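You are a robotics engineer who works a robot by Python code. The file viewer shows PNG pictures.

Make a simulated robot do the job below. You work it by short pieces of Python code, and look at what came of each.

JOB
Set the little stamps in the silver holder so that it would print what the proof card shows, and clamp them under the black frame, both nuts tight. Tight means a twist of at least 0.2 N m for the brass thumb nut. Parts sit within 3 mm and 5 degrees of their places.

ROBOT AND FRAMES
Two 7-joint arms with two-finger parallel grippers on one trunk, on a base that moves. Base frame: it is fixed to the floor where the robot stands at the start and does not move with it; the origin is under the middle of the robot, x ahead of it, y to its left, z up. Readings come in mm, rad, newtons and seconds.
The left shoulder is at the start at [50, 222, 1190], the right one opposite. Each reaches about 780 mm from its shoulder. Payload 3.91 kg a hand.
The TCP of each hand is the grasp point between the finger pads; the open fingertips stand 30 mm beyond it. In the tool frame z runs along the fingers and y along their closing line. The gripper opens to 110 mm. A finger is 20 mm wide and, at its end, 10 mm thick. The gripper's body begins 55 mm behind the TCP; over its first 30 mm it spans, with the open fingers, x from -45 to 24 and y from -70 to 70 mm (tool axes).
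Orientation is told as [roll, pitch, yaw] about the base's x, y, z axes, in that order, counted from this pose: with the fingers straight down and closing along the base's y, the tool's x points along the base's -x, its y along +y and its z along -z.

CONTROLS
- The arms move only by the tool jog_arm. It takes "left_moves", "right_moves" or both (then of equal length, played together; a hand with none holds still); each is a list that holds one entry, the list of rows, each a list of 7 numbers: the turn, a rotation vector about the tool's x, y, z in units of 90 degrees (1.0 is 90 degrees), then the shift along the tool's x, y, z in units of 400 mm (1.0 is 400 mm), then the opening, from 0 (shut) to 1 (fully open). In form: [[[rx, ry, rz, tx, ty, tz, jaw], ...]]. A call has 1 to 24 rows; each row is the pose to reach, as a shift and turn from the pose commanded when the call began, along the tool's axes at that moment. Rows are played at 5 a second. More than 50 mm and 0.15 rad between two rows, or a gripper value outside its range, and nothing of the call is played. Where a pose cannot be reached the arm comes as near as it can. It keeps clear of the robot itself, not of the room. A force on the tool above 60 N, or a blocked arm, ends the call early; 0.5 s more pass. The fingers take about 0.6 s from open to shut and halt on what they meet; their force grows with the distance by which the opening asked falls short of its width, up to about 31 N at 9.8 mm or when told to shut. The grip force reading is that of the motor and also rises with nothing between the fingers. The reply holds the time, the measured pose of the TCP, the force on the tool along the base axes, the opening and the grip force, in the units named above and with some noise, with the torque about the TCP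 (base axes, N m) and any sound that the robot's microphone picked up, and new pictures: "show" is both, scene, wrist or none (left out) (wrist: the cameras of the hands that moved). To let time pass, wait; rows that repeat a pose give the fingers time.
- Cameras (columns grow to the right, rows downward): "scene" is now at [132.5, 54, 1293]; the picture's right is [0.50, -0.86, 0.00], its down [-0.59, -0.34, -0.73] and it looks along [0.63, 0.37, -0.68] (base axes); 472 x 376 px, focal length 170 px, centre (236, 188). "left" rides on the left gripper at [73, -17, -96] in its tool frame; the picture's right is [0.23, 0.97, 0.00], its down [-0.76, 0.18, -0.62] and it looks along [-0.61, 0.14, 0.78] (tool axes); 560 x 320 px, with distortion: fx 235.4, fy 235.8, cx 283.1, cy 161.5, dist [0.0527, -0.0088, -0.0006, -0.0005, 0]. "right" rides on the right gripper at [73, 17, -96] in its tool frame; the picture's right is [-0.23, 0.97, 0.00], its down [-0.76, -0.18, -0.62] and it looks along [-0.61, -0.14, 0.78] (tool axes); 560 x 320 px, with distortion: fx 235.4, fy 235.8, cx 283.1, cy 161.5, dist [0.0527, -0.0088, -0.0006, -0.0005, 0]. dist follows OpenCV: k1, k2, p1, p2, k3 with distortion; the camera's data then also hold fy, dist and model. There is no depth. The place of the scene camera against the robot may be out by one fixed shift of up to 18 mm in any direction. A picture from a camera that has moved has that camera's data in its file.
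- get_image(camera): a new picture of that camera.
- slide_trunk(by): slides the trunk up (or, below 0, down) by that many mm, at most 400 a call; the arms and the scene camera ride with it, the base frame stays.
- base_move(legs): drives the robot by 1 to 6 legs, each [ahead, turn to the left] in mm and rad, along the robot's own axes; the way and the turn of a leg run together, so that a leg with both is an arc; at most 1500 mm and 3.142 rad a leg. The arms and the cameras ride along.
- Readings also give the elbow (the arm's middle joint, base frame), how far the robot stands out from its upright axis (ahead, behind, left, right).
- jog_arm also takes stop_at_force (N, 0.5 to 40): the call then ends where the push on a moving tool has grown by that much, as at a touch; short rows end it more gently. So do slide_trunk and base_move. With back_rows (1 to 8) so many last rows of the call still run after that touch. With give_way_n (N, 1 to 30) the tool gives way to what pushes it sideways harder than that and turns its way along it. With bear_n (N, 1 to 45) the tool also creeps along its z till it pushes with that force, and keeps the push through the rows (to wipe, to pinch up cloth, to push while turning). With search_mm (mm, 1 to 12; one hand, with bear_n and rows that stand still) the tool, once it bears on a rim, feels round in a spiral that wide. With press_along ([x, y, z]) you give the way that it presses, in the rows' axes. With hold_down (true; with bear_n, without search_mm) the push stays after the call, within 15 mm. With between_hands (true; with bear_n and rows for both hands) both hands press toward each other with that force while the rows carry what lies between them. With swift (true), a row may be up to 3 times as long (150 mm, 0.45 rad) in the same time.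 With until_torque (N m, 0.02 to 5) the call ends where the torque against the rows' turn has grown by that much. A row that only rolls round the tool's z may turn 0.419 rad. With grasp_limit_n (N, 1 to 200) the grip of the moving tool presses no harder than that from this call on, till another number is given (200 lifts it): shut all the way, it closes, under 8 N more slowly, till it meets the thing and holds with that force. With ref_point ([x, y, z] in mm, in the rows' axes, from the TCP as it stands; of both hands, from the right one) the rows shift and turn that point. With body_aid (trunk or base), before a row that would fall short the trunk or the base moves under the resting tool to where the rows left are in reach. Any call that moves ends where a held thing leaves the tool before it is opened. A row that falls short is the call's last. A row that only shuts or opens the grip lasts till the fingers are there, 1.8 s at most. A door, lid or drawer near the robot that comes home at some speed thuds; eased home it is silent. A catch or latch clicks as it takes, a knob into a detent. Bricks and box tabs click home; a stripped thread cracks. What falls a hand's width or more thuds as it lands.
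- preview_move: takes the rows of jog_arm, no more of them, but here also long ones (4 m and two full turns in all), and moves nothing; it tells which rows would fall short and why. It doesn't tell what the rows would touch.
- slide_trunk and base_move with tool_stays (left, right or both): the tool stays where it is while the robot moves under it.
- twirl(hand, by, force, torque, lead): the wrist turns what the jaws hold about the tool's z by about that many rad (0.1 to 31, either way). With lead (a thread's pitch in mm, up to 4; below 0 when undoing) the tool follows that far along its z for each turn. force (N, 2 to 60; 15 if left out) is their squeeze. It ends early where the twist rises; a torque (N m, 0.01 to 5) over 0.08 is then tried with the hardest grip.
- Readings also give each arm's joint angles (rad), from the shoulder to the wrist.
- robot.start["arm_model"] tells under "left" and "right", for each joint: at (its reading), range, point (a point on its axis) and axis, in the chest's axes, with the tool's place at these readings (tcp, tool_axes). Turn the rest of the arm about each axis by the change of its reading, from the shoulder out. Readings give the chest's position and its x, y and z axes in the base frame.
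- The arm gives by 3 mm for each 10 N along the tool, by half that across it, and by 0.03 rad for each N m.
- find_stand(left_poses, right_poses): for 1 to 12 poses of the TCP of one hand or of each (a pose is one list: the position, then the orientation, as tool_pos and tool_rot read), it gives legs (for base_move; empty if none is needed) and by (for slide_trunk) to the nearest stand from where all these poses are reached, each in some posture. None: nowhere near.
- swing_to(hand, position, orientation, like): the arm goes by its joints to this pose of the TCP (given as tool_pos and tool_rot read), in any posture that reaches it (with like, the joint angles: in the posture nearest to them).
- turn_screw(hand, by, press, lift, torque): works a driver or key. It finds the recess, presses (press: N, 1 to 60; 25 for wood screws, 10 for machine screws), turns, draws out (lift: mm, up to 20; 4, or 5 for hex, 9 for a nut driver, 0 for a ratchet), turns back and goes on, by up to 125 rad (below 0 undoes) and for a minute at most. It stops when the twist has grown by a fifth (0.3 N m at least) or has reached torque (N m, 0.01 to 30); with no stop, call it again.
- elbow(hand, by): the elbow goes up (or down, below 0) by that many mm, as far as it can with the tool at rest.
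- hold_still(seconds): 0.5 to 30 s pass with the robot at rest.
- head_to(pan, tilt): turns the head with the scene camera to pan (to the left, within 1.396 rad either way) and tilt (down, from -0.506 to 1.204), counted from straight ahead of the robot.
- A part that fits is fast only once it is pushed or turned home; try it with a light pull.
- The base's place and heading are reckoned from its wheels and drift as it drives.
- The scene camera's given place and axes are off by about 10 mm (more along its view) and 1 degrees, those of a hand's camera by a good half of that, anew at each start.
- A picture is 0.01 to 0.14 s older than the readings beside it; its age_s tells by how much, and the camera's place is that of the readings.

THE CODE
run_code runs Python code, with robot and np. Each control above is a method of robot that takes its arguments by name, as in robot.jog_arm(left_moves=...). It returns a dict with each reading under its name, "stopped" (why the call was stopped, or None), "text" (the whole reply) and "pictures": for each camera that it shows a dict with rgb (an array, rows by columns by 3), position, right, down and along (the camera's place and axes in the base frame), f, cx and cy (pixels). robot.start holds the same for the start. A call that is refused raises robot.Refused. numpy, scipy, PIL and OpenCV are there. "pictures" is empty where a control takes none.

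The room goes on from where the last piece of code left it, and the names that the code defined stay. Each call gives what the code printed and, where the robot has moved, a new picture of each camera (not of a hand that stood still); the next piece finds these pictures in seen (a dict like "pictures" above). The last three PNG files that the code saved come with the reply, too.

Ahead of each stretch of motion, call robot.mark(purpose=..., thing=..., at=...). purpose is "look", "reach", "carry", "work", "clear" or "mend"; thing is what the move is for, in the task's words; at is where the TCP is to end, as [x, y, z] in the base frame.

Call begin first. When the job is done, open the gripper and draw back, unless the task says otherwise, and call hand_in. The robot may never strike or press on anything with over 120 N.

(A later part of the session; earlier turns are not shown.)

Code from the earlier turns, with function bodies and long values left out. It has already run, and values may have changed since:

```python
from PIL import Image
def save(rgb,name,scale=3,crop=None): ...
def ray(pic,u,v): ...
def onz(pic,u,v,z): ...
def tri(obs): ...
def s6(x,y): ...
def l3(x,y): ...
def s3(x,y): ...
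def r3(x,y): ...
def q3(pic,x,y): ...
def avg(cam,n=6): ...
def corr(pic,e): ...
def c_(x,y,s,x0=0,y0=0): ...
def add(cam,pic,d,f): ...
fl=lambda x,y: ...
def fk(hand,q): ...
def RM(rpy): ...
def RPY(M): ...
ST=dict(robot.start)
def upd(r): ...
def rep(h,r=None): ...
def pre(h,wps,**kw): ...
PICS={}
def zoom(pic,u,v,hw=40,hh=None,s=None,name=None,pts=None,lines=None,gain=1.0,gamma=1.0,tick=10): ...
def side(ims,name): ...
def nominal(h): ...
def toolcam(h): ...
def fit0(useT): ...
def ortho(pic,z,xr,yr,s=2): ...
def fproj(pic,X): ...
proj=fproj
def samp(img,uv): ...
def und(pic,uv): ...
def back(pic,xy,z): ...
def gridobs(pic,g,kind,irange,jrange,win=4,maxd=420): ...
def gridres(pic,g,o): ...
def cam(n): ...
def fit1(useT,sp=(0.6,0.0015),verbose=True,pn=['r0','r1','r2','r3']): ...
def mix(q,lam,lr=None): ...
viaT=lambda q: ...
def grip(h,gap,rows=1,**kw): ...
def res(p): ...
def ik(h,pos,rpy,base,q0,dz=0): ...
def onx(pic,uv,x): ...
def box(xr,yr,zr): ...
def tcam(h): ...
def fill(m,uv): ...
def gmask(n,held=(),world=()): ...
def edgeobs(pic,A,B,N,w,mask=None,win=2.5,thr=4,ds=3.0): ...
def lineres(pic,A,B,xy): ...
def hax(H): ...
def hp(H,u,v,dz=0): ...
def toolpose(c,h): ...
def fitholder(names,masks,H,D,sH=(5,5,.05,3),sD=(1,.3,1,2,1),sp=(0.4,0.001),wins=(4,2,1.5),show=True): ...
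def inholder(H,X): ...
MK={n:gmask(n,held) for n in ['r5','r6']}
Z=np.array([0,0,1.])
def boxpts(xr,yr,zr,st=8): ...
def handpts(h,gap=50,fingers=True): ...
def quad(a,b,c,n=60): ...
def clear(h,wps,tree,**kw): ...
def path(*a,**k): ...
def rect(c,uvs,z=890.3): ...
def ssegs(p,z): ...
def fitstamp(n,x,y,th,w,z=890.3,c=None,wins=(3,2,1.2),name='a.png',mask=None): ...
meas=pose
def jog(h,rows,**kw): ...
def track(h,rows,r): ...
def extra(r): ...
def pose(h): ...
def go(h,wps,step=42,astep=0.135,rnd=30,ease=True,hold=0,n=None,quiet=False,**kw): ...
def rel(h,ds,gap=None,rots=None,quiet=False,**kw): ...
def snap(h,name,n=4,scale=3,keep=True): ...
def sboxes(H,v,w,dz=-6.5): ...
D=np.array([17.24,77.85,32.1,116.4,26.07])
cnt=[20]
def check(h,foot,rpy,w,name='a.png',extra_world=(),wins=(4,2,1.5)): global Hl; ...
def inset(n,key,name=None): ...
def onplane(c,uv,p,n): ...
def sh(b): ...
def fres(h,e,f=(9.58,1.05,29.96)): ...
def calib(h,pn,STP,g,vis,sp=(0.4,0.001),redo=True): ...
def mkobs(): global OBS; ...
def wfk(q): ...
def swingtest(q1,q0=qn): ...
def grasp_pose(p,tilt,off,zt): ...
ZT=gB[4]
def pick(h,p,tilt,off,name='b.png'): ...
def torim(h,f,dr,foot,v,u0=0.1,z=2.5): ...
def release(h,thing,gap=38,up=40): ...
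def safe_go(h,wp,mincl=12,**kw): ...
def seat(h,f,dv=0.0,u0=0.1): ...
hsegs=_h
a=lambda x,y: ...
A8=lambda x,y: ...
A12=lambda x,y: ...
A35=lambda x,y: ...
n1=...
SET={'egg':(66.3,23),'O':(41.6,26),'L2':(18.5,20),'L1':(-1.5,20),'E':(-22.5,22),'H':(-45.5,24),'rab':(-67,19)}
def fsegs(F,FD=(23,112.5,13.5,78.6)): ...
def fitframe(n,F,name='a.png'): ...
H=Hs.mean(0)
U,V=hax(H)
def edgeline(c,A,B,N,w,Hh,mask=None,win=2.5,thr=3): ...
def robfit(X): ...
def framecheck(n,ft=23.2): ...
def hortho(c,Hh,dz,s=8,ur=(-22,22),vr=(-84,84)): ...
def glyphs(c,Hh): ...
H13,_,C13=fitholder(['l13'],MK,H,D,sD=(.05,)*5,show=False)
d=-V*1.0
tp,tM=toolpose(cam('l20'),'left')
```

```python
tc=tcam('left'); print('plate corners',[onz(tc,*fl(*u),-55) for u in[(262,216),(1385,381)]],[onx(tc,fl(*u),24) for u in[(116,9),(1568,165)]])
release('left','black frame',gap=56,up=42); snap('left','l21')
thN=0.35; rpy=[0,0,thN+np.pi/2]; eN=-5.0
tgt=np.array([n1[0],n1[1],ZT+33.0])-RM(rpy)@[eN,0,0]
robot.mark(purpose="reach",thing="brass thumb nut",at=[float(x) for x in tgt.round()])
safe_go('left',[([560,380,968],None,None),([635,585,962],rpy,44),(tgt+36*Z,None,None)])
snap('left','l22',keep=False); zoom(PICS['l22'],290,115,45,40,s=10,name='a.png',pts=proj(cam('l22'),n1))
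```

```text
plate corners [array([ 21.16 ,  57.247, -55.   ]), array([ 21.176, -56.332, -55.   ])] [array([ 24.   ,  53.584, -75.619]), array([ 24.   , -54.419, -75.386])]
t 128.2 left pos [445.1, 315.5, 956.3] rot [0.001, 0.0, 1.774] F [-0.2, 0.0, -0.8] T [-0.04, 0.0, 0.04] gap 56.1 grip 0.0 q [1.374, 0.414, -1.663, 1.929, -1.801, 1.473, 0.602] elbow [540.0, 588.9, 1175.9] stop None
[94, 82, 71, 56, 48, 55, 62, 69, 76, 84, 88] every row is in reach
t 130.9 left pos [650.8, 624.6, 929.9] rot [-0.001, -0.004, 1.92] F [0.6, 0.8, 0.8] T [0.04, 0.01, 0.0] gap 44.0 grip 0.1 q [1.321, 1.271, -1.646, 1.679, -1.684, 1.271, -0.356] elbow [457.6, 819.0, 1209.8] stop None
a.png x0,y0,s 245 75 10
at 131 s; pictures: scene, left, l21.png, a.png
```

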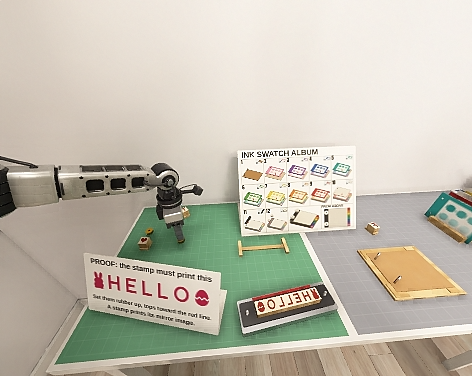

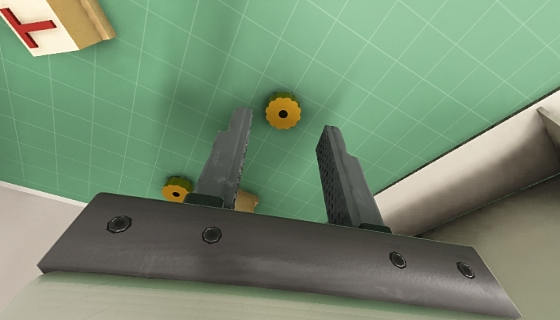

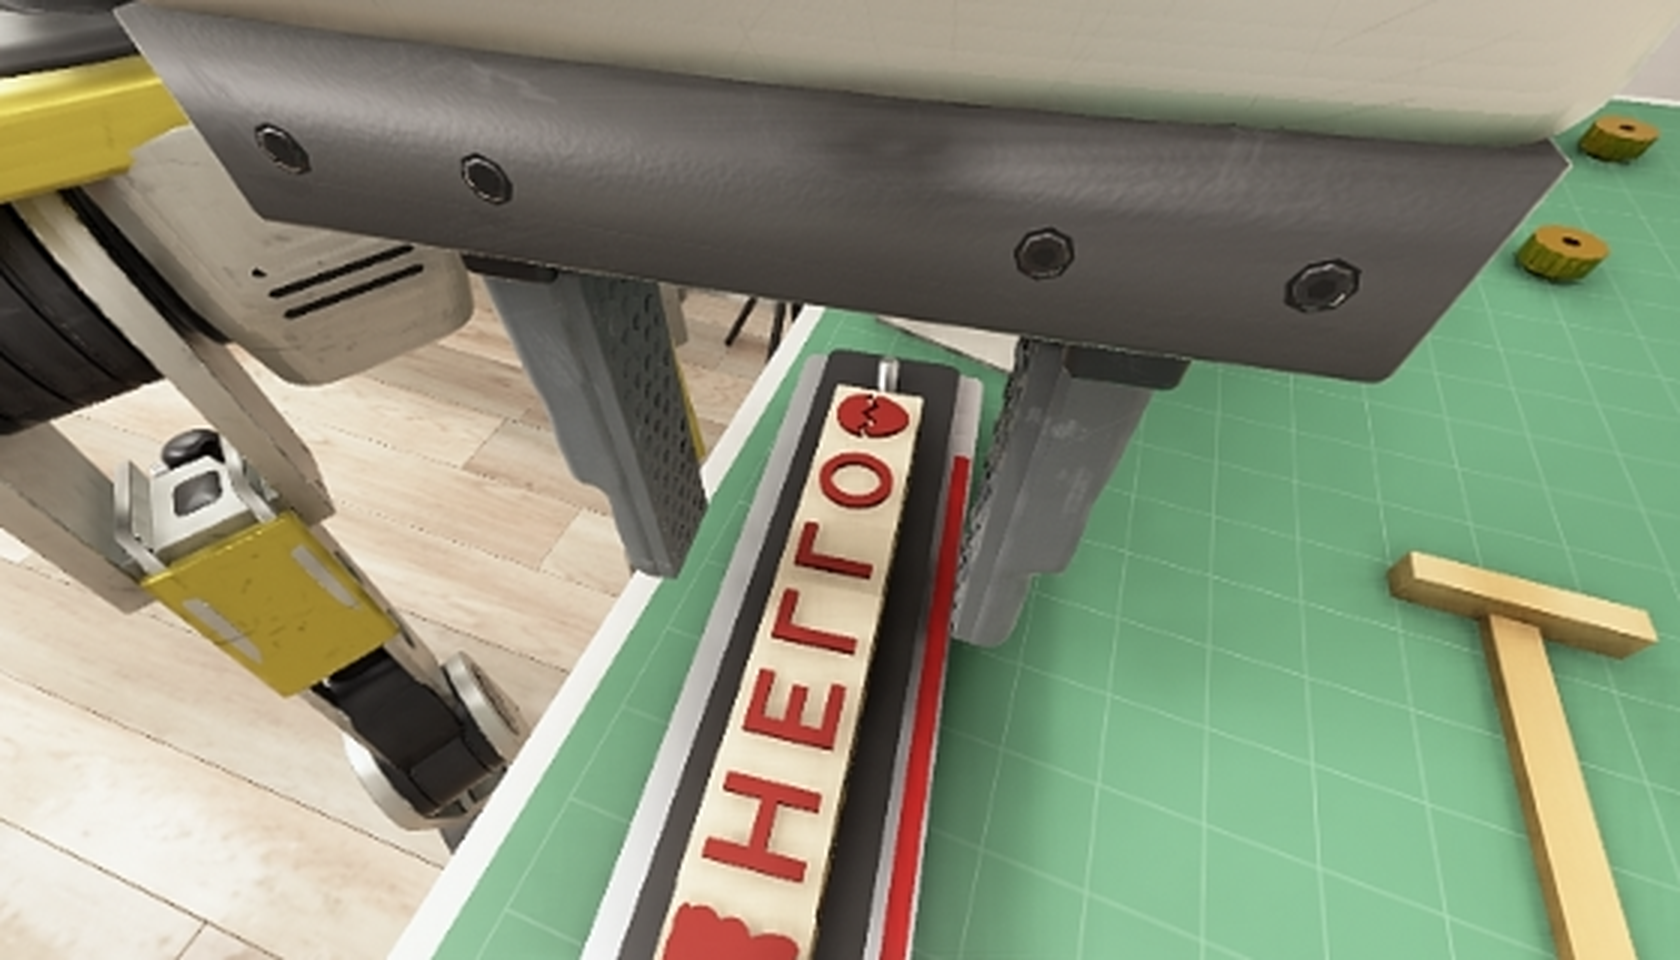

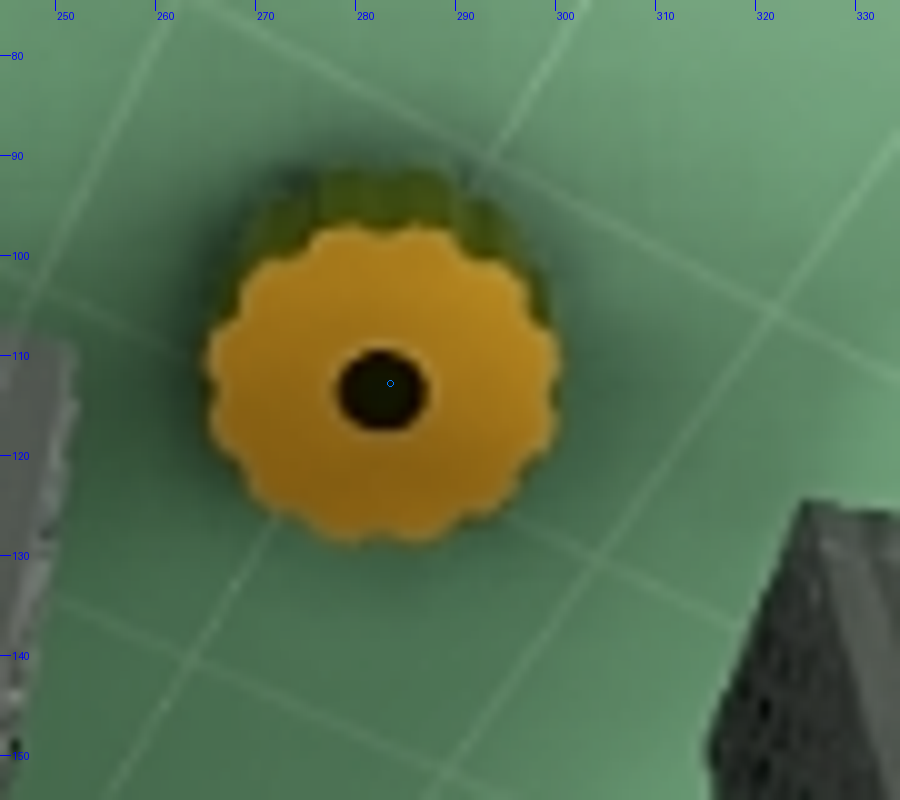

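```python
def holeuv(c,X,r=9):
    u=proj(c,X)[0]
    for _ in range(3):
        x0,y0=int(round(u[0]))-r,int(round(u[1]))-r; a_=c['rgb'][y0:y0+2*r+1,x0:x0+2*r+1,0].astype(float); ii,jj=np.indices(a_.shape); rr=np.hypot(ii-r,jj-r)
        hi=np.median(a_[(rr>r-2)&(rr<=r)]); lo=a_.min(); w=np.clip(((hi-a_)/(hi-lo)-0.35)/0.3,0,1)*(rr<=r); u=np.array([x0+(w*jj).sum()/w.sum(),y0+(w*ii).sum()/w.sum()])
    return u
NH=13.2
def picknut(n,X,rpy,e):
    c=cam(n); X=onz(c,*holeuv(c,X),ZT+NH); tgt=np.array([X[0],X[1],ZT+34.0])-RM(rpy)@[e,0,0]
    go('left',[(tgt+18*Z,rpy,38),(tgt,None,None)],step=18,rnd=10)
    cnt[0]+=1; m='l%d'%cnt[0]; snap('left',m,keep=False); c=cam(m); X=onz(c,*holeuv(c,X),ZT+NH); tp,tM=toolpose(c,'left'); t=tM.T@(X-tp); print('nut top in hand',t,RPY(tM))
    if abs(t[0]-e)>0.9:
        d=tM@[t[0]-e,t[1],0]; rel('left',[d,d],gap=[None,0])
    else: rel('left',[Z*0],gap=0)
    cnt[0]+=1; m='l%d'%cnt[0]; snap('left',m,keep=False); c=cam(m); X=onz(c,*holeuv(c,X),ZT+NH); tp,tM=toolpose(c,'left'); t=tM.T@(X-tp); print(m,'nut top in hand',t,RPY(tM),holeuv(c,X))
    zoom(c,285,135,45,40,s=10,name='b.png',pts=proj(c,X),gain=1.3)
    return t,RPY(tM)
nut,rp=picknut('l22',n1,rpy,eN)
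```

```text
t 131.9 left pos [652.3, 625.2, 896.0] rot [-0.001, -0.004, 1.921] F [0.1, -0.8, 0.6] T [-0.02, -0.01, 0.01] gap 38.0 grip 0.1 q [1.25, 1.227, -1.667, 1.618, -1.707, 1.183, -0.361] elbow [464.7, 810.4, 1195.4] stop None
nut top in hand [-4.349  0.235 21.469] [-0.001 -0.004  1.921]
t 132.4 left pos [651.9, 625.2, 896.4] rot [-0.007, -0.001, 1.921] F [0.6, 0.3, 0.5] T [0.02, -0.03, -0.01] gap 23.8 grip 31.1 q [1.25, 1.232, -1.667, 1.628, -1.717, 1.178, -0.353] elbow [462.4, 815.4, 1200.0] stop None
l43 nut top in hand [-4.887  0.111 22.404] [-0.008 -0.     1.921] [283.999 143.159]
b.png x0,y0,s 240 95 10
at 132 s; pictures: scene, left, b.png
```

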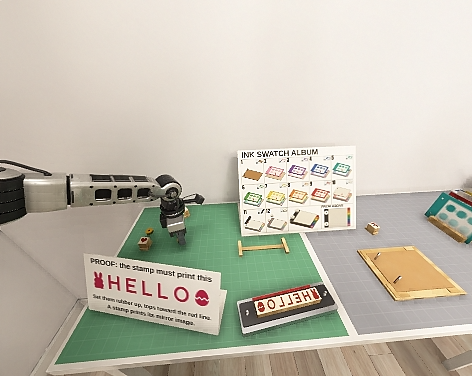

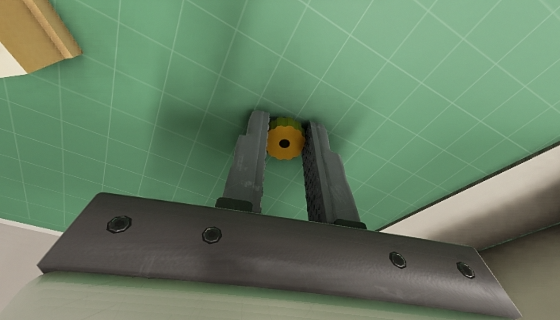

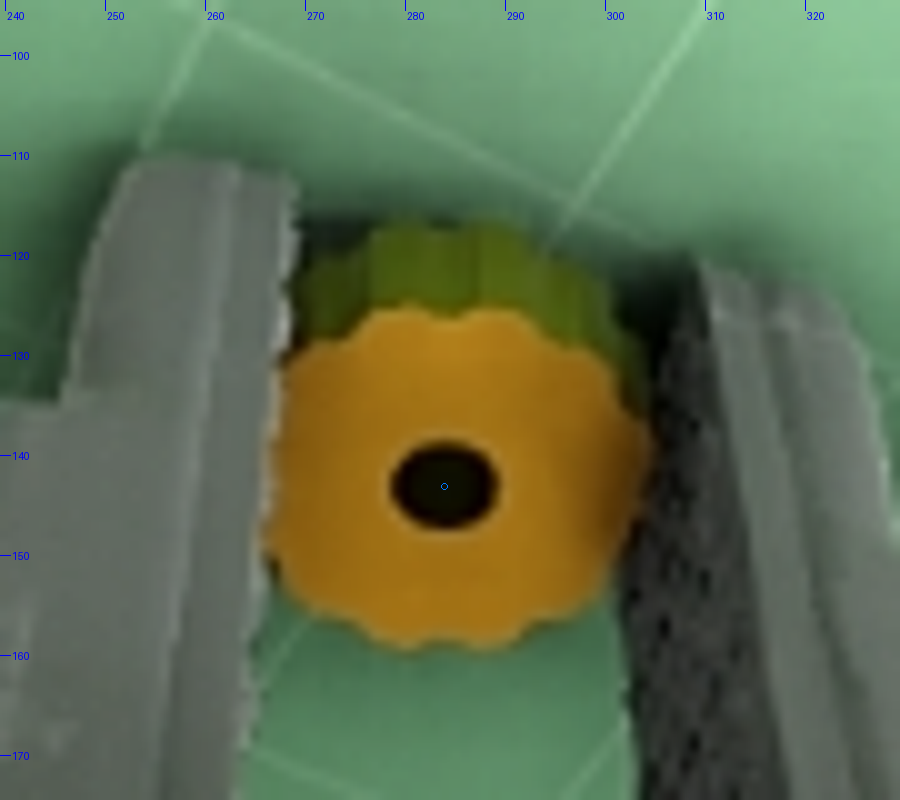

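```python
nutb=np.array([-4.65,0.0,35.2]); TH=0.7
rpyN=[0,0,H[2]+np.pi/2+TH]; tgt=hp(H,0,-98.2,23)-RM(rpyN)@nutb
robot.mark(purpose="carry",thing="brass thumb nut",at=[float(x) for x in (tgt-6*Z).round()])
safe_go('left',[([648,615,945],None,None),([570,380,970],[0,0,2.25],None),(tgt+[8,10,26],rpyN,None),(tgt,None,None)],rnd=22)
def nutcheck(n,name='a.png'):
    snap('left',n,keep=False)
    wd=[b for v,ww in SET.values() for b in sboxes(H,v,ww+1)]+[np.array([hp(H,*b) for b in box((-22,22),(-111,111),(1.3,7.3))])]
    MK[n]=gmask(n,held=[box((nutb[0]-13,nutb[0]+13),(-13,13),(22,33))],world=wd)
    Hl,D2,C=fitholder([n],MK,H,D,sH=(1.5,1.5,.004,0.6),sD=(.05,)*5,wins=(2.5,2,1.5),show=False); PICS[n]['fit']=(C[n],Hl)
    tp,tM=toolpose(C[n],'left'); f=inholder(Hl,tp+tM@nutb); uv=holeuv(C[n],tp+tM@(nutb-[0,0,NH]))
    print(n,'nut bottom',f,'by mean H',inholder(H,tp+tM@nutb),'rpy',RPY(tM),'hole uv',uv)
    zoom(C[n],290,125,90,100,s=4,name=name,gain=1.2,lines=[proj(C[n],np.linspace(A,B,20)) for A,B,_,_ in hsegs(Hl,D2)[4:]])
    return f
f=nutcheck('l50')
side([zoom(PICS[k]['fit'][0],*proj(PICS[k]['fit'][0],hp(PICS[k]['fit'][1],0,-98.2,9))[0],14,18,s=12,lines=[proj(PICS[k]['fit'][0],[hp(PICS[k]['fit'][1],r_*np.cos(t),-98.2+r_*np.sin(t),z_) for t in np.linspace(0,6.3,24)]) for r_,z_ in[(3,0),(2,18)]]) for k in['l40','l41']]+[zoom(C13['l13'],*proj(C13['l13'],hp(H13,0,-98.2,9))[0],14,18,s=12,lines=[proj(C13['l13'],[hp(H13,r_*np.cos(t),-98.2+r_*np.sin(t),z_) for t in np.linspace(0,6.3,24)]) for r_,z_ in[(3,0),(2,18)]])],'b.png')
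```

```text
[87, 83, 77, 70, 64, 59, 69, 93, 107, 117, 124, 142, 162, 168] every row is in reach
t 135.6 left pos [469.7, 214.3, 941.3] rot [0.002, 0.001, 2.482] F [0.6, 1.0, -0.1] T [0.0, 0.0, -0.03] gap 23.7 grip 31.6 q [1.342, 0.103, -1.628, 1.445, -1.789, 1.461, 1.136] elbow [513.2, 498.1, 1166.4] stop None
l50 nut bottom [  0.962 -99.362  23.168] by mean H [  1.13  -99.607  23.085] rpy [0.002 0.002 2.482] hole uv [284.019 143.033]
a.png x0,y0,s 200 25 4
at 136 s; pictures: scene, left, a.png, b.png
```

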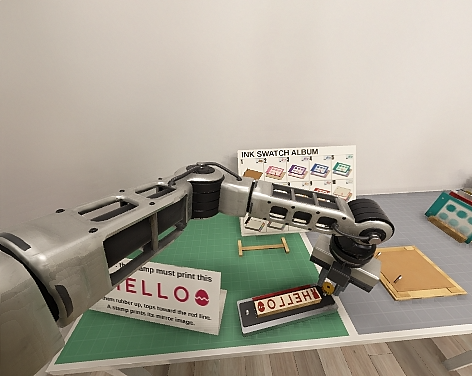

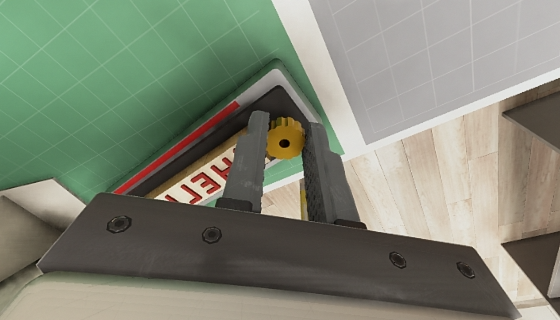

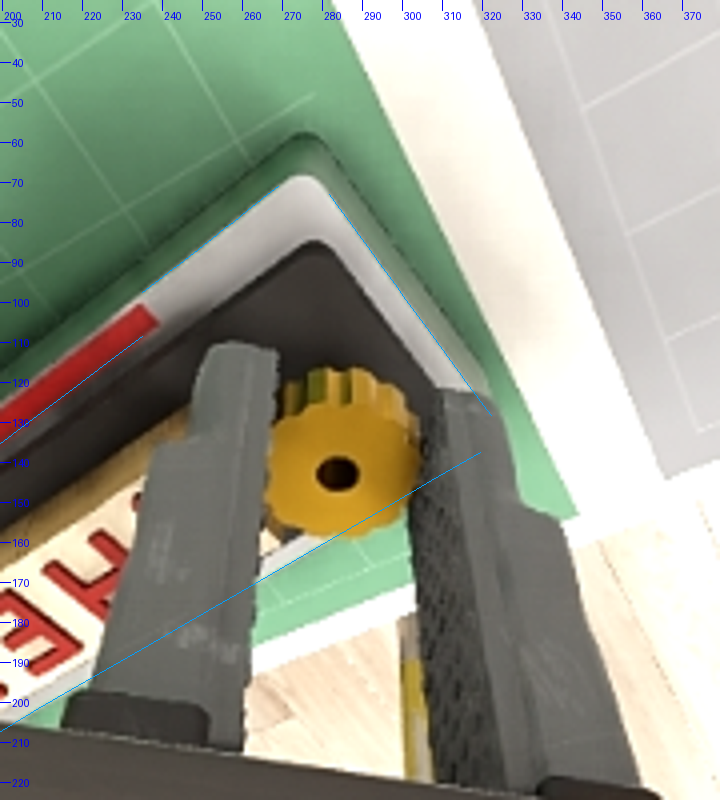

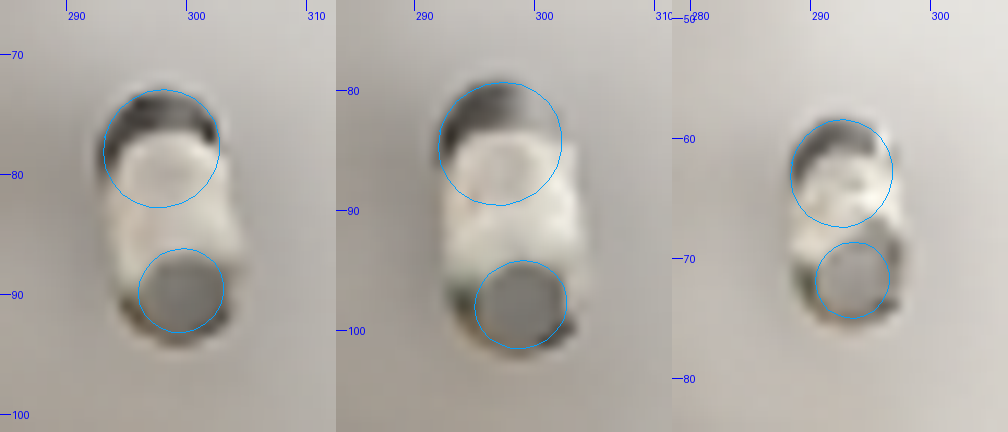

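```python
d=U*(0.1-f[0])+V*(-98.2-f[1])
rel('left',[d-Z*x for x in (1.5,3.5,5,6,7,8,9,10,11,12)],stop_at_force=4)
f=nutcheck('l51')
```

```text
t 138.6 left pos [467.9, 216.0, 928.0] rot [0.0, 0.001, 2.48] F [-0.7, -0.2, 1.3] T [0.04, -0.01, -0.01] gap 23.7 grip 30.8 q [1.321, 0.101, -1.644, 1.436, -1.806, 1.44, 1.134] elbow [511.2, 497.1, 1159.7] stop stopped in row 10 (left hand): the force on the tool changed by as much as was asked; the commanded pose now lies on the row's line, as far along as the tool got
l51 nut bottom [ -0.617 -97.756  10.344] by mean H [ -0.276 -97.656   9.669] rpy [0.001 0.002 2.48 ] hole uv [284.025 143.008]
a.png x0,y0,s 200 25 4
at 139 s; pictures: scene, left, a.png
```

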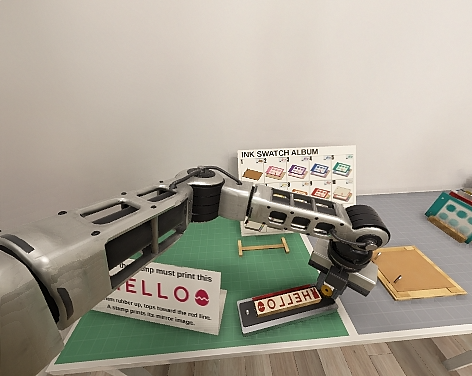

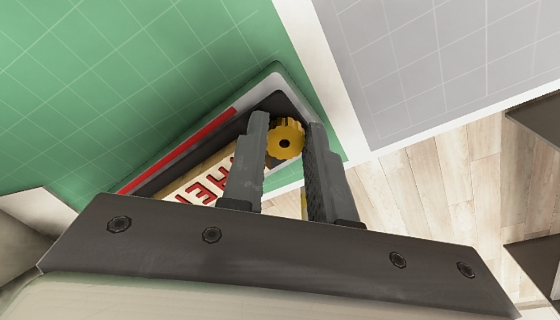

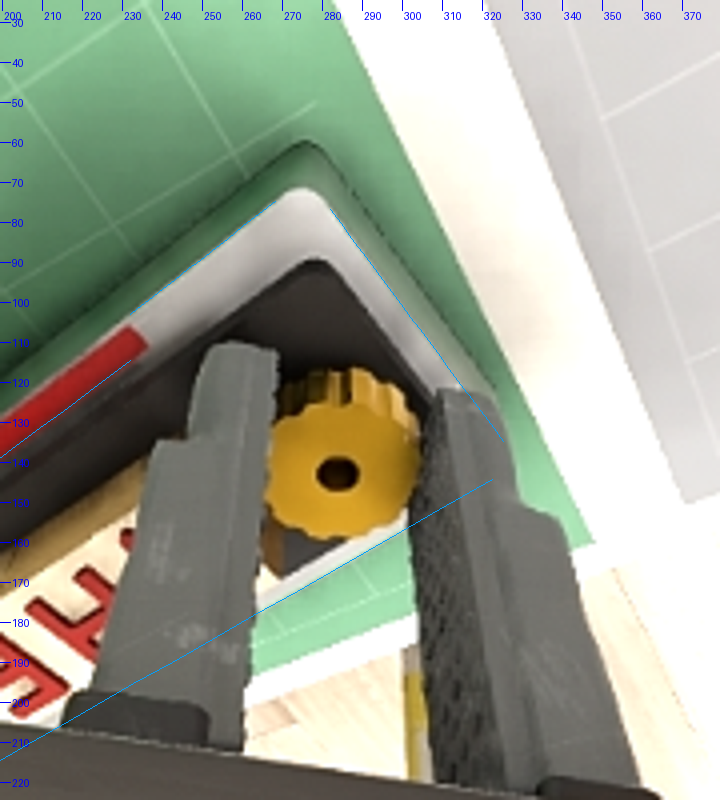

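```python
robot.mark(purpose="work",thing="brass thumb nut",at=[float(x) for x in (pose('left')[0]-2.7*Z).round()])
def spin(angs,gaps,dz=0.0,e=None,quiet=False,**kw):
    """turn about the nut's axis; angs clockwise from above, from the present aim"""
    e=nutb[0] if e is None else e; dz=np.broadcast_to(dz,len(angs)); gaps=np.broadcast_to(gaps,len(angs))
    rows=[[0,0,float(a/(np.pi/2)),0,0,float(z/400),float(g/110)] for a,z,g in zip(angs,dz,gaps)]
    r=upd(robot.jog_arm(left_moves=[rows],ref_point=[float(e),0,0],**kw))
    a=angs[-1]; last=list(rows[-1]); last[3]=e*(1-np.cos(a))/400; last[4]=-e*np.sin(a)/400; track('left',[last],r)
    if not quiet:
        p,M=meas('left'); print('t',ST['t'],'th',round(RPY(M)[2]-H[2]-np.pi/2,3),'nut',inholder(H,p+M@nutb).round(1),'F',ST['left_contact_force'],'T',ST['left_torque'],'gap',ST['left_finger_gap'],'grip',ST['left_grip_force'],'|',r['stopped'])
    extra(r); return r
A=np.linspace(0,1.4,11)[1:]
r=spin(A,0,dz=0.6+A/6.28,until_torque=0.12,grasp_limit_n=14)
f=nutcheck('l52')
```

```text
t 140.9 th -0.697 nut [  0.1 -98.9   9.5] F [2.4, 1.1, 2.9] T [0.02, -0.02, -0.01] gap 23.9 grip 16.1 | None
l52 nut bottom [  0.878 -97.464   9.432] by mean H [  0.897 -97.711   9.417] rpy [-0.002 -0.002  1.081] hole uv [284.121 142.818]
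a.png x0,y0,s 200 25 4
at 141 s; pictures: scene, left, a.png
```

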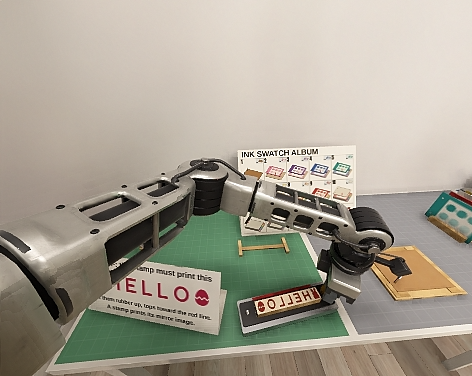

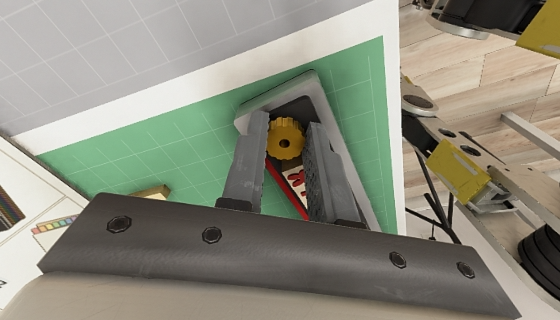

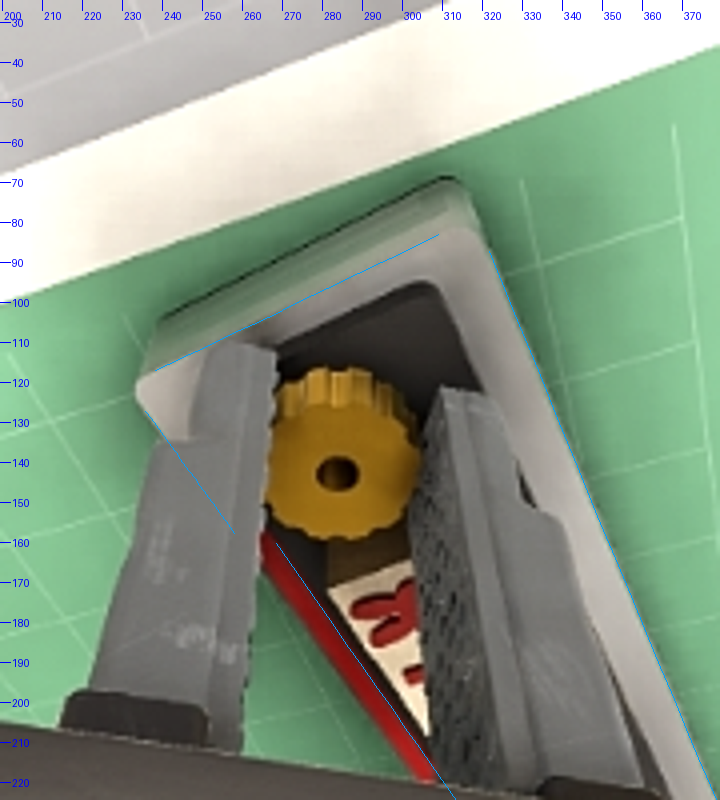

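```python
nutb[0]=-4.0
def theta(): return RPY(pose('left')[1])[2]-H[2]-np.pi/2
def stroke(hi=0.68,lo=-0.68,press=0.5,lead=1.0,tq=0.1):
    b=hi-theta(); k=int(np.ceil(b/0.36))
    A=np.r_[0,-np.linspace(0,b,k+1)[1:],-b]
    spin(A,[31]*(k+1)+[0],dz=np.r_[0,-np.linspace(0,press,k+1)[1:],-press],quiet=True)
    A=np.linspace(0,hi-lo,6)[1:]
    return spin(A,0,dz=press+lead*A/6.283,until_torque=tq)
for i in range(4):
    r=stroke()
    if r['stopped']: break
f=nutcheck('l53')
```

```text
t 145.1 th -0.681 nut [  0.2 -98.   10.8] F [1.3, 1.9, 3.3] T [0.05, -0.01, 0.05] gap 24.6 grip 12.0 | None
t 149.3 th -0.684 nut [ -1.7 -99.1  10.1] F [1.0, 1.7, 3.1] T [0.03, -0.01, 0.04] gap 24.5 grip 12.1 | None
t 153.1 th -0.681 nut [ -0.6 -98.8  10.4] F [3.2, 0.3, 1.0] T [0.02, 0.02, 0.01] gap 24.0 grip 11.5 | None
t 157.2 th -0.681 nut [ -0.1 -99.1   9.5] F [0.1, 1.1, 0.1] T [0.0, -0.05, 0.03] gap 24.3 grip 15.6 | None
l53 nut bottom [  0.499 -97.907   9.31 ] by mean H [  0.357 -98.688   9.265] rpy [-0.001  0.001  1.098] hole uv [284.284 142.546]
a.png x0,y0,s 200 25 4
at 157 s; pictures: scene, a.png
```

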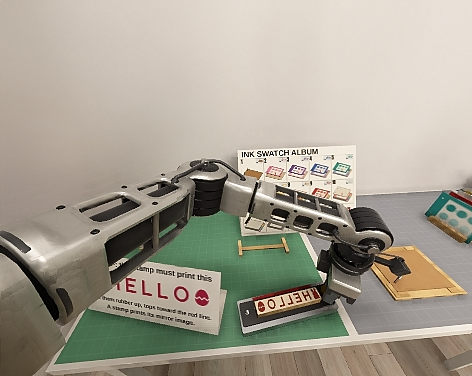

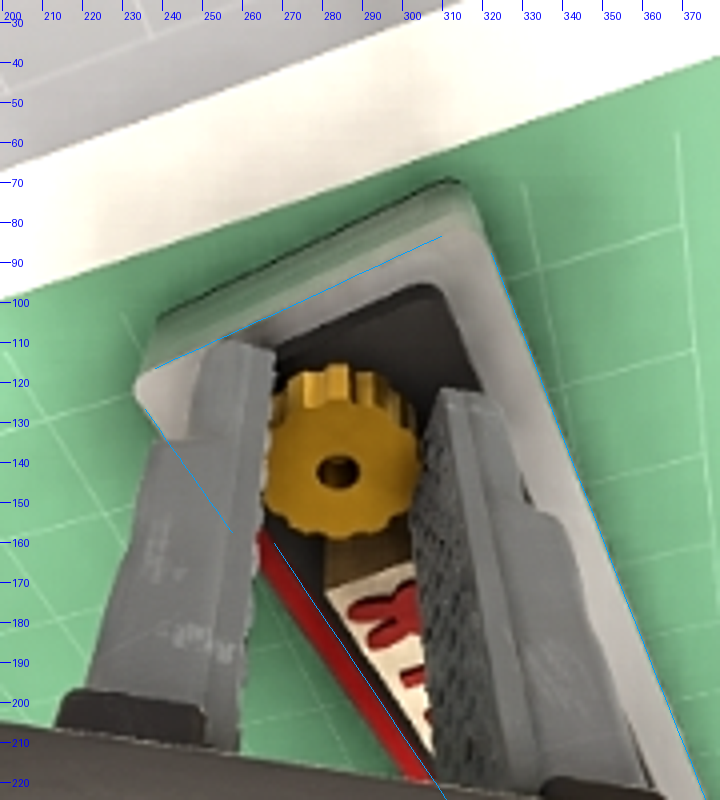

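```python
for i in range(8):
    r=stroke(press=0.2)
    if r['stopped']: break
f=nutcheck('l54')
side([zoom(PICS[k],285,138,26,26,s=9,gain=1.4) for k in('l52','l53','l54')],'b.png')
```

```text
t 161.0 th -0.68 nut [  0.7 -98.7   8.3] F [1.3, -0.2, 1.5] T [0.03, 0.05, 0.03] gap 24.3 grip 14.7 | None
t 164.9 th -0.684 nut [ -1.  -98.4   9.1] F [0.3, 1.0, 0.7] T [0.02, 0.01, 0.04] gap 24.6 grip 12.7 | None
t 168.7 th -0.677 nut [  0.2 -99.1   8.7] F [0.8, 0.2, 0.0] T [0.01, 0.01, 0.01] gap 24.6 grip 11.4 | None
t 172.2 th -0.685 nut [ -0.1 -97.7   9. ] F [2.6, 1.6, 3.5] T [0.01, 0.0, 0.05] gap 24.2 grip 11.5 | None
t 176.0 th -0.681 nut [ -0.8 -98.7   9. ] F [2.2, 0.5, 0.5] T [0.06, 0.03, 0.0] gap 24.7 grip 11.6 | None
t 179.8 th -0.685 nut [ -0.1 -98.5   8.2] F [1.6, 0.8, -0.3] T [0.05, 0.05, 0.02] gap 24.0 grip 14.5 | None
t 183.5 th -0.678 nut [ -0.1 -98.4   7.6] F [2.3, 1.3, -0.5] T [-0.01, -0.06, 0.0] gap 24.6 grip 12.0 | None
t 187.2 th -0.683 nut [ -0.4 -98.7   7.4] F [2.3, 0.6, 0.2] T [0.04, -0.06, 0.0] gap 24.3 grip 11.9 | None
l54 nut bottom [  0.197 -98.415   6.775] by mean H [ -0.051 -98.415   6.774] rpy [-0.001  0.002  1.095] hole uv [284.567 143.951]
a.png x0,y0,s 200 25 4
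at 187 s; pictures: scene, a.png, b.png
```

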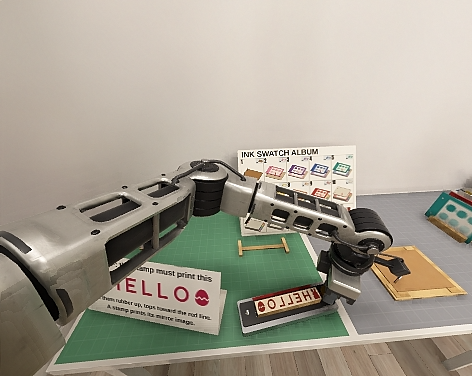

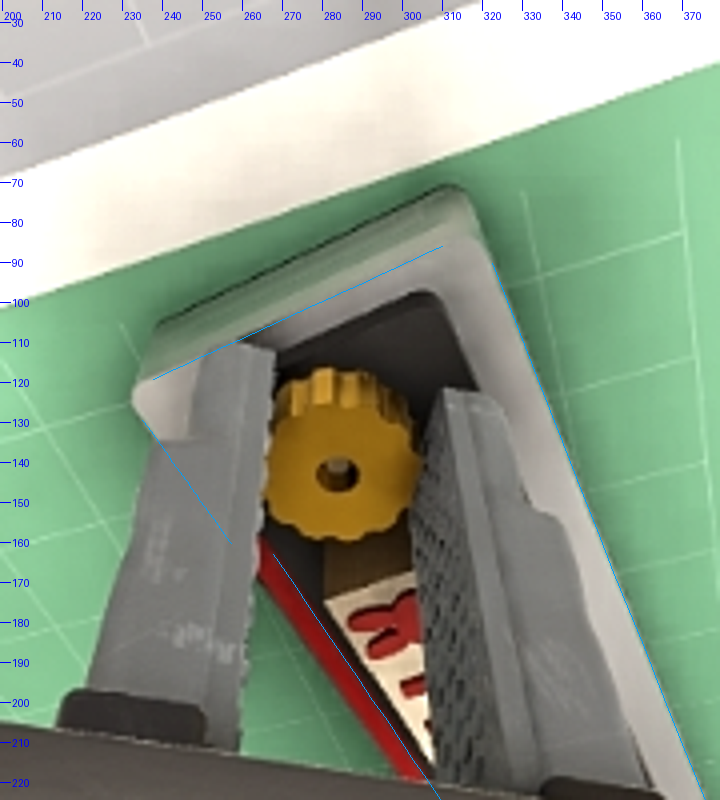

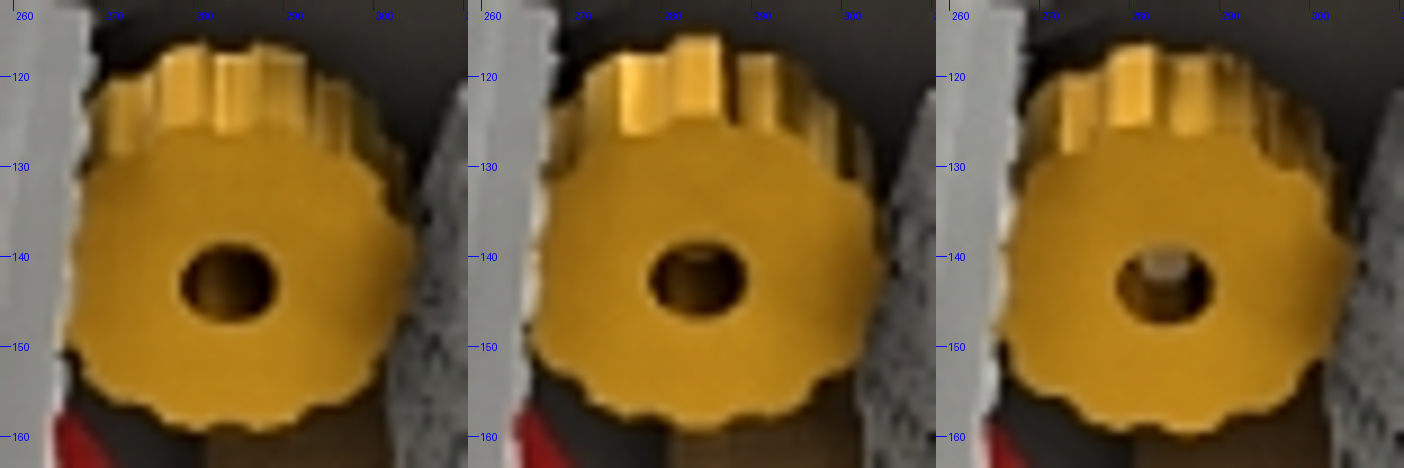

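```python
for i in range(6):
    r=stroke(press=0.1)
    if r['stopped'] or abs(ST['left_torque'][2])>0.12: break
f=nutcheck('l55')
side([zoom(PICS[k],285,138,26,26,s=9,gain=1.4) for k in('l53','l54','l55')],'b.png')
```

```text
t 191.2 th -0.681 nut [ -0.4 -98.8   6.7] F [0.9, 2.1, 1.6] T [0.02, -0.05, 0.0] gap 24.0 grip 11.9 | None
t 195.0 th -0.678 nut [ -0.2 -99.    7.5] F [1.6, 0.6, 0.1] T [0.02, -0.03, 0.02] gap 24.7 grip 11.8 | None
t 198.9 th -0.681 nut [  0.1 -99.    7.9] F [2.6, -2.1, 3.7] T [-0.01, -0.05, 0.03] gap 24.4 grip 11.4 | None
t 202.9 th -0.683 nut [ -0.5 -98.6   6.9] F [0.4, 0.2, -0.2] T [0.03, 0.01, 0.03] gap 24.7 grip 12.1 | None
t 206.7 th -0.679 nut [ -0.8 -98.9   7.1] F [1.9, 0.3, -0.3] T [0.0, -0.02, 0.0] gap 24.4 grip 12.2 | None
t 210.8 th -0.68 nut [ -0.8 -98.8   6.5] F [3.3, -1.8, 0.6] T [-0.01, 0.0, 0.0] gap 24.2 grip 12.1 | None
l55 nut bottom [  0.39  -98.579   6.296] by mean H [ -0.323 -98.379   6.306] rpy [-0.005  0.001  1.099] hole uv [283.892 144.16 ]
a.png x0,y0,s 200 25 4
at 211 s; pictures: scene, a.png, b.png
```

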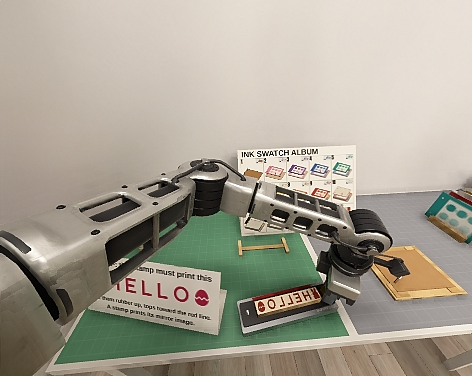

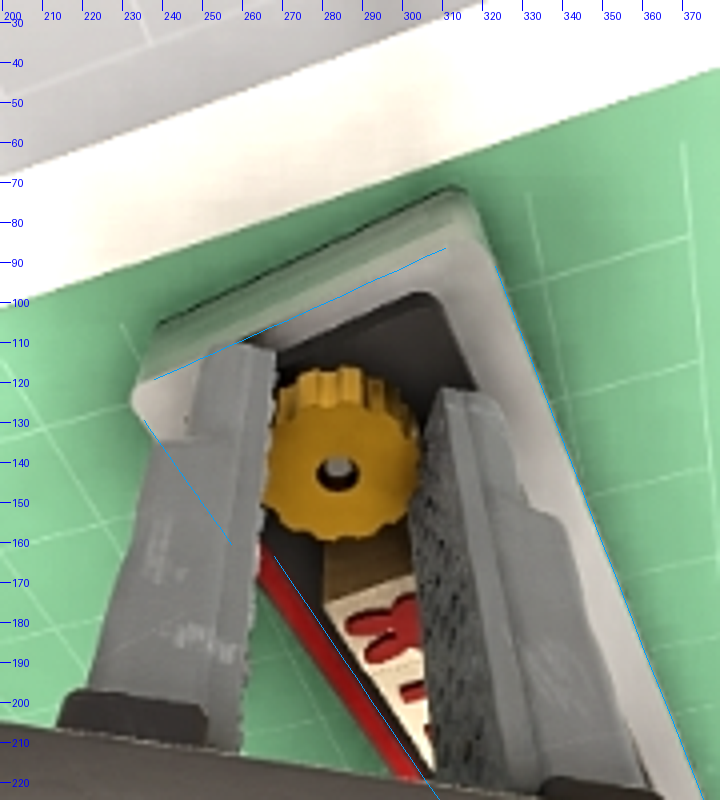

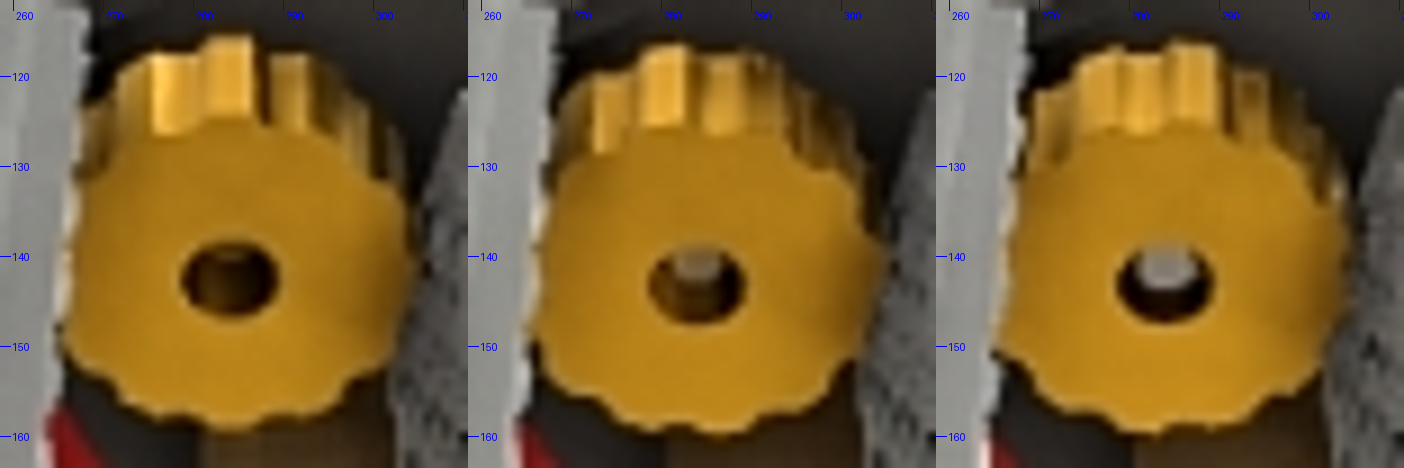

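```python
for i in range(6):
    r=stroke(press=0.1)
    if r['stopped'] or abs(ST['left_torque'][2])>0.12: break
print(i); f=nutcheck('l56')
side([zoom(PICS[k],285,138,26,26,s=9,gain=1.4) for k in('l54','l55','l56')],'b.png')
```

```text
t 214.5 th -0.681 nut [ -0.4 -99.4   6.8] F [2.4, 1.2, -0.3] T [-0.01, -0.03, 0.03] gap 24.8 grip 11.7 | None
t 218.0 th 0.281 nut [  0.6 -99.1   5.8] F [2.5, -0.1, -1.0] T [-0.04, 0.0, -0.08] gap 24.2 grip 11.7 | stopped in row 3 (left hand): the torque grew by the amount asked; the commanded pose is now the measured one
1
l56 nut bottom [ -0.155 -98.282   6.033] by mean H [  0.537 -98.115   5.611] rpy [-0.004 -0.002  2.059] hole uv [284.036 144.405]
a.png x0,y0,s 200 25 4
at 218 s; pictures: scene, left, a.png, b.png
```

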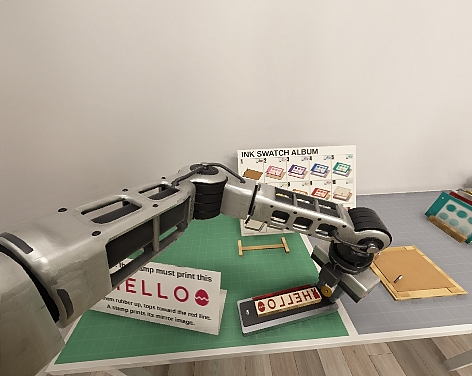

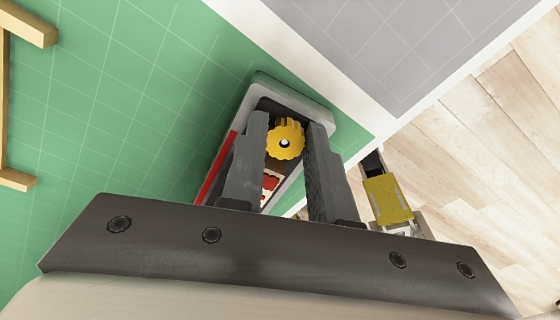

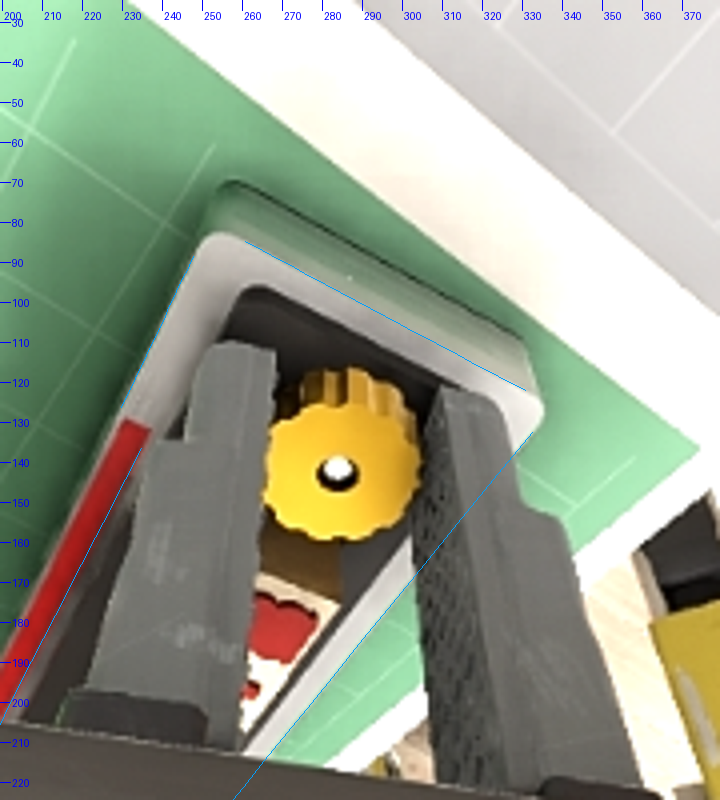

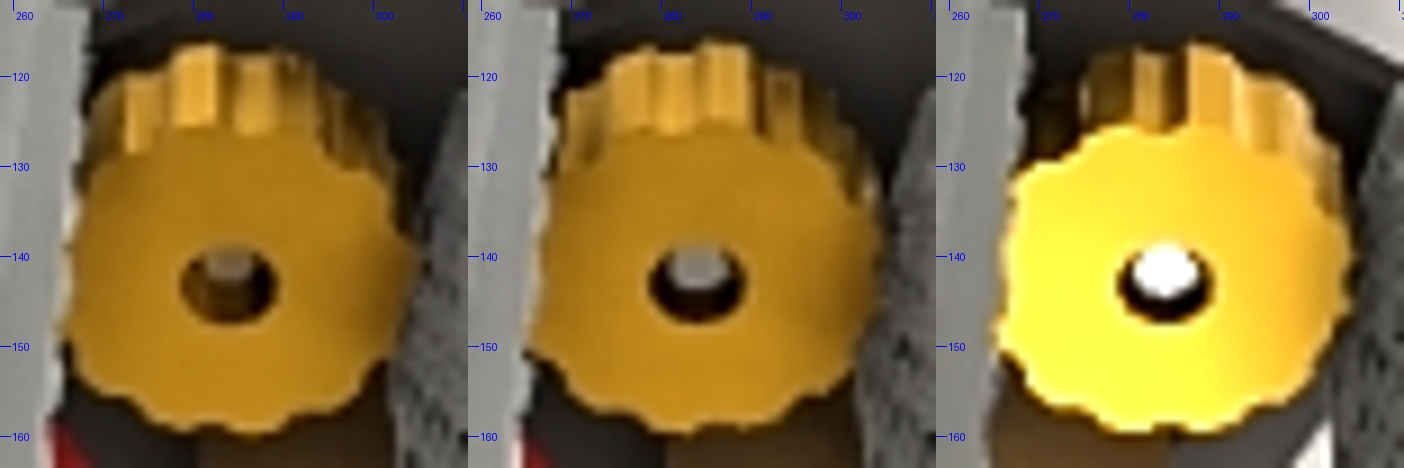

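```python
snap('scene','s12',keep=False)
A=np.arange(1,13)*0.04
r=spin(np.r_[0,A],0,until_torque=0.2,grasp_limit_n=200)
snap('scene','s13',keep=False)
side([zoom(PICS[k],255,314,22,22,s=11) for k in('s11','s12','s13')],'b.png')
```

```text
t 221.3 th 0.074 nut [ -1.4 -98.9   5.9] F [-0.8, 0.0, 0.3] T [0.0, -0.01, -0.07] gap 23.7 grip 29.3 | stopped in row 7 (left hand): the torque grew by the amount asked; the commanded pose is now the measured one
at 221 s; pictures: scene, left, b.png
```

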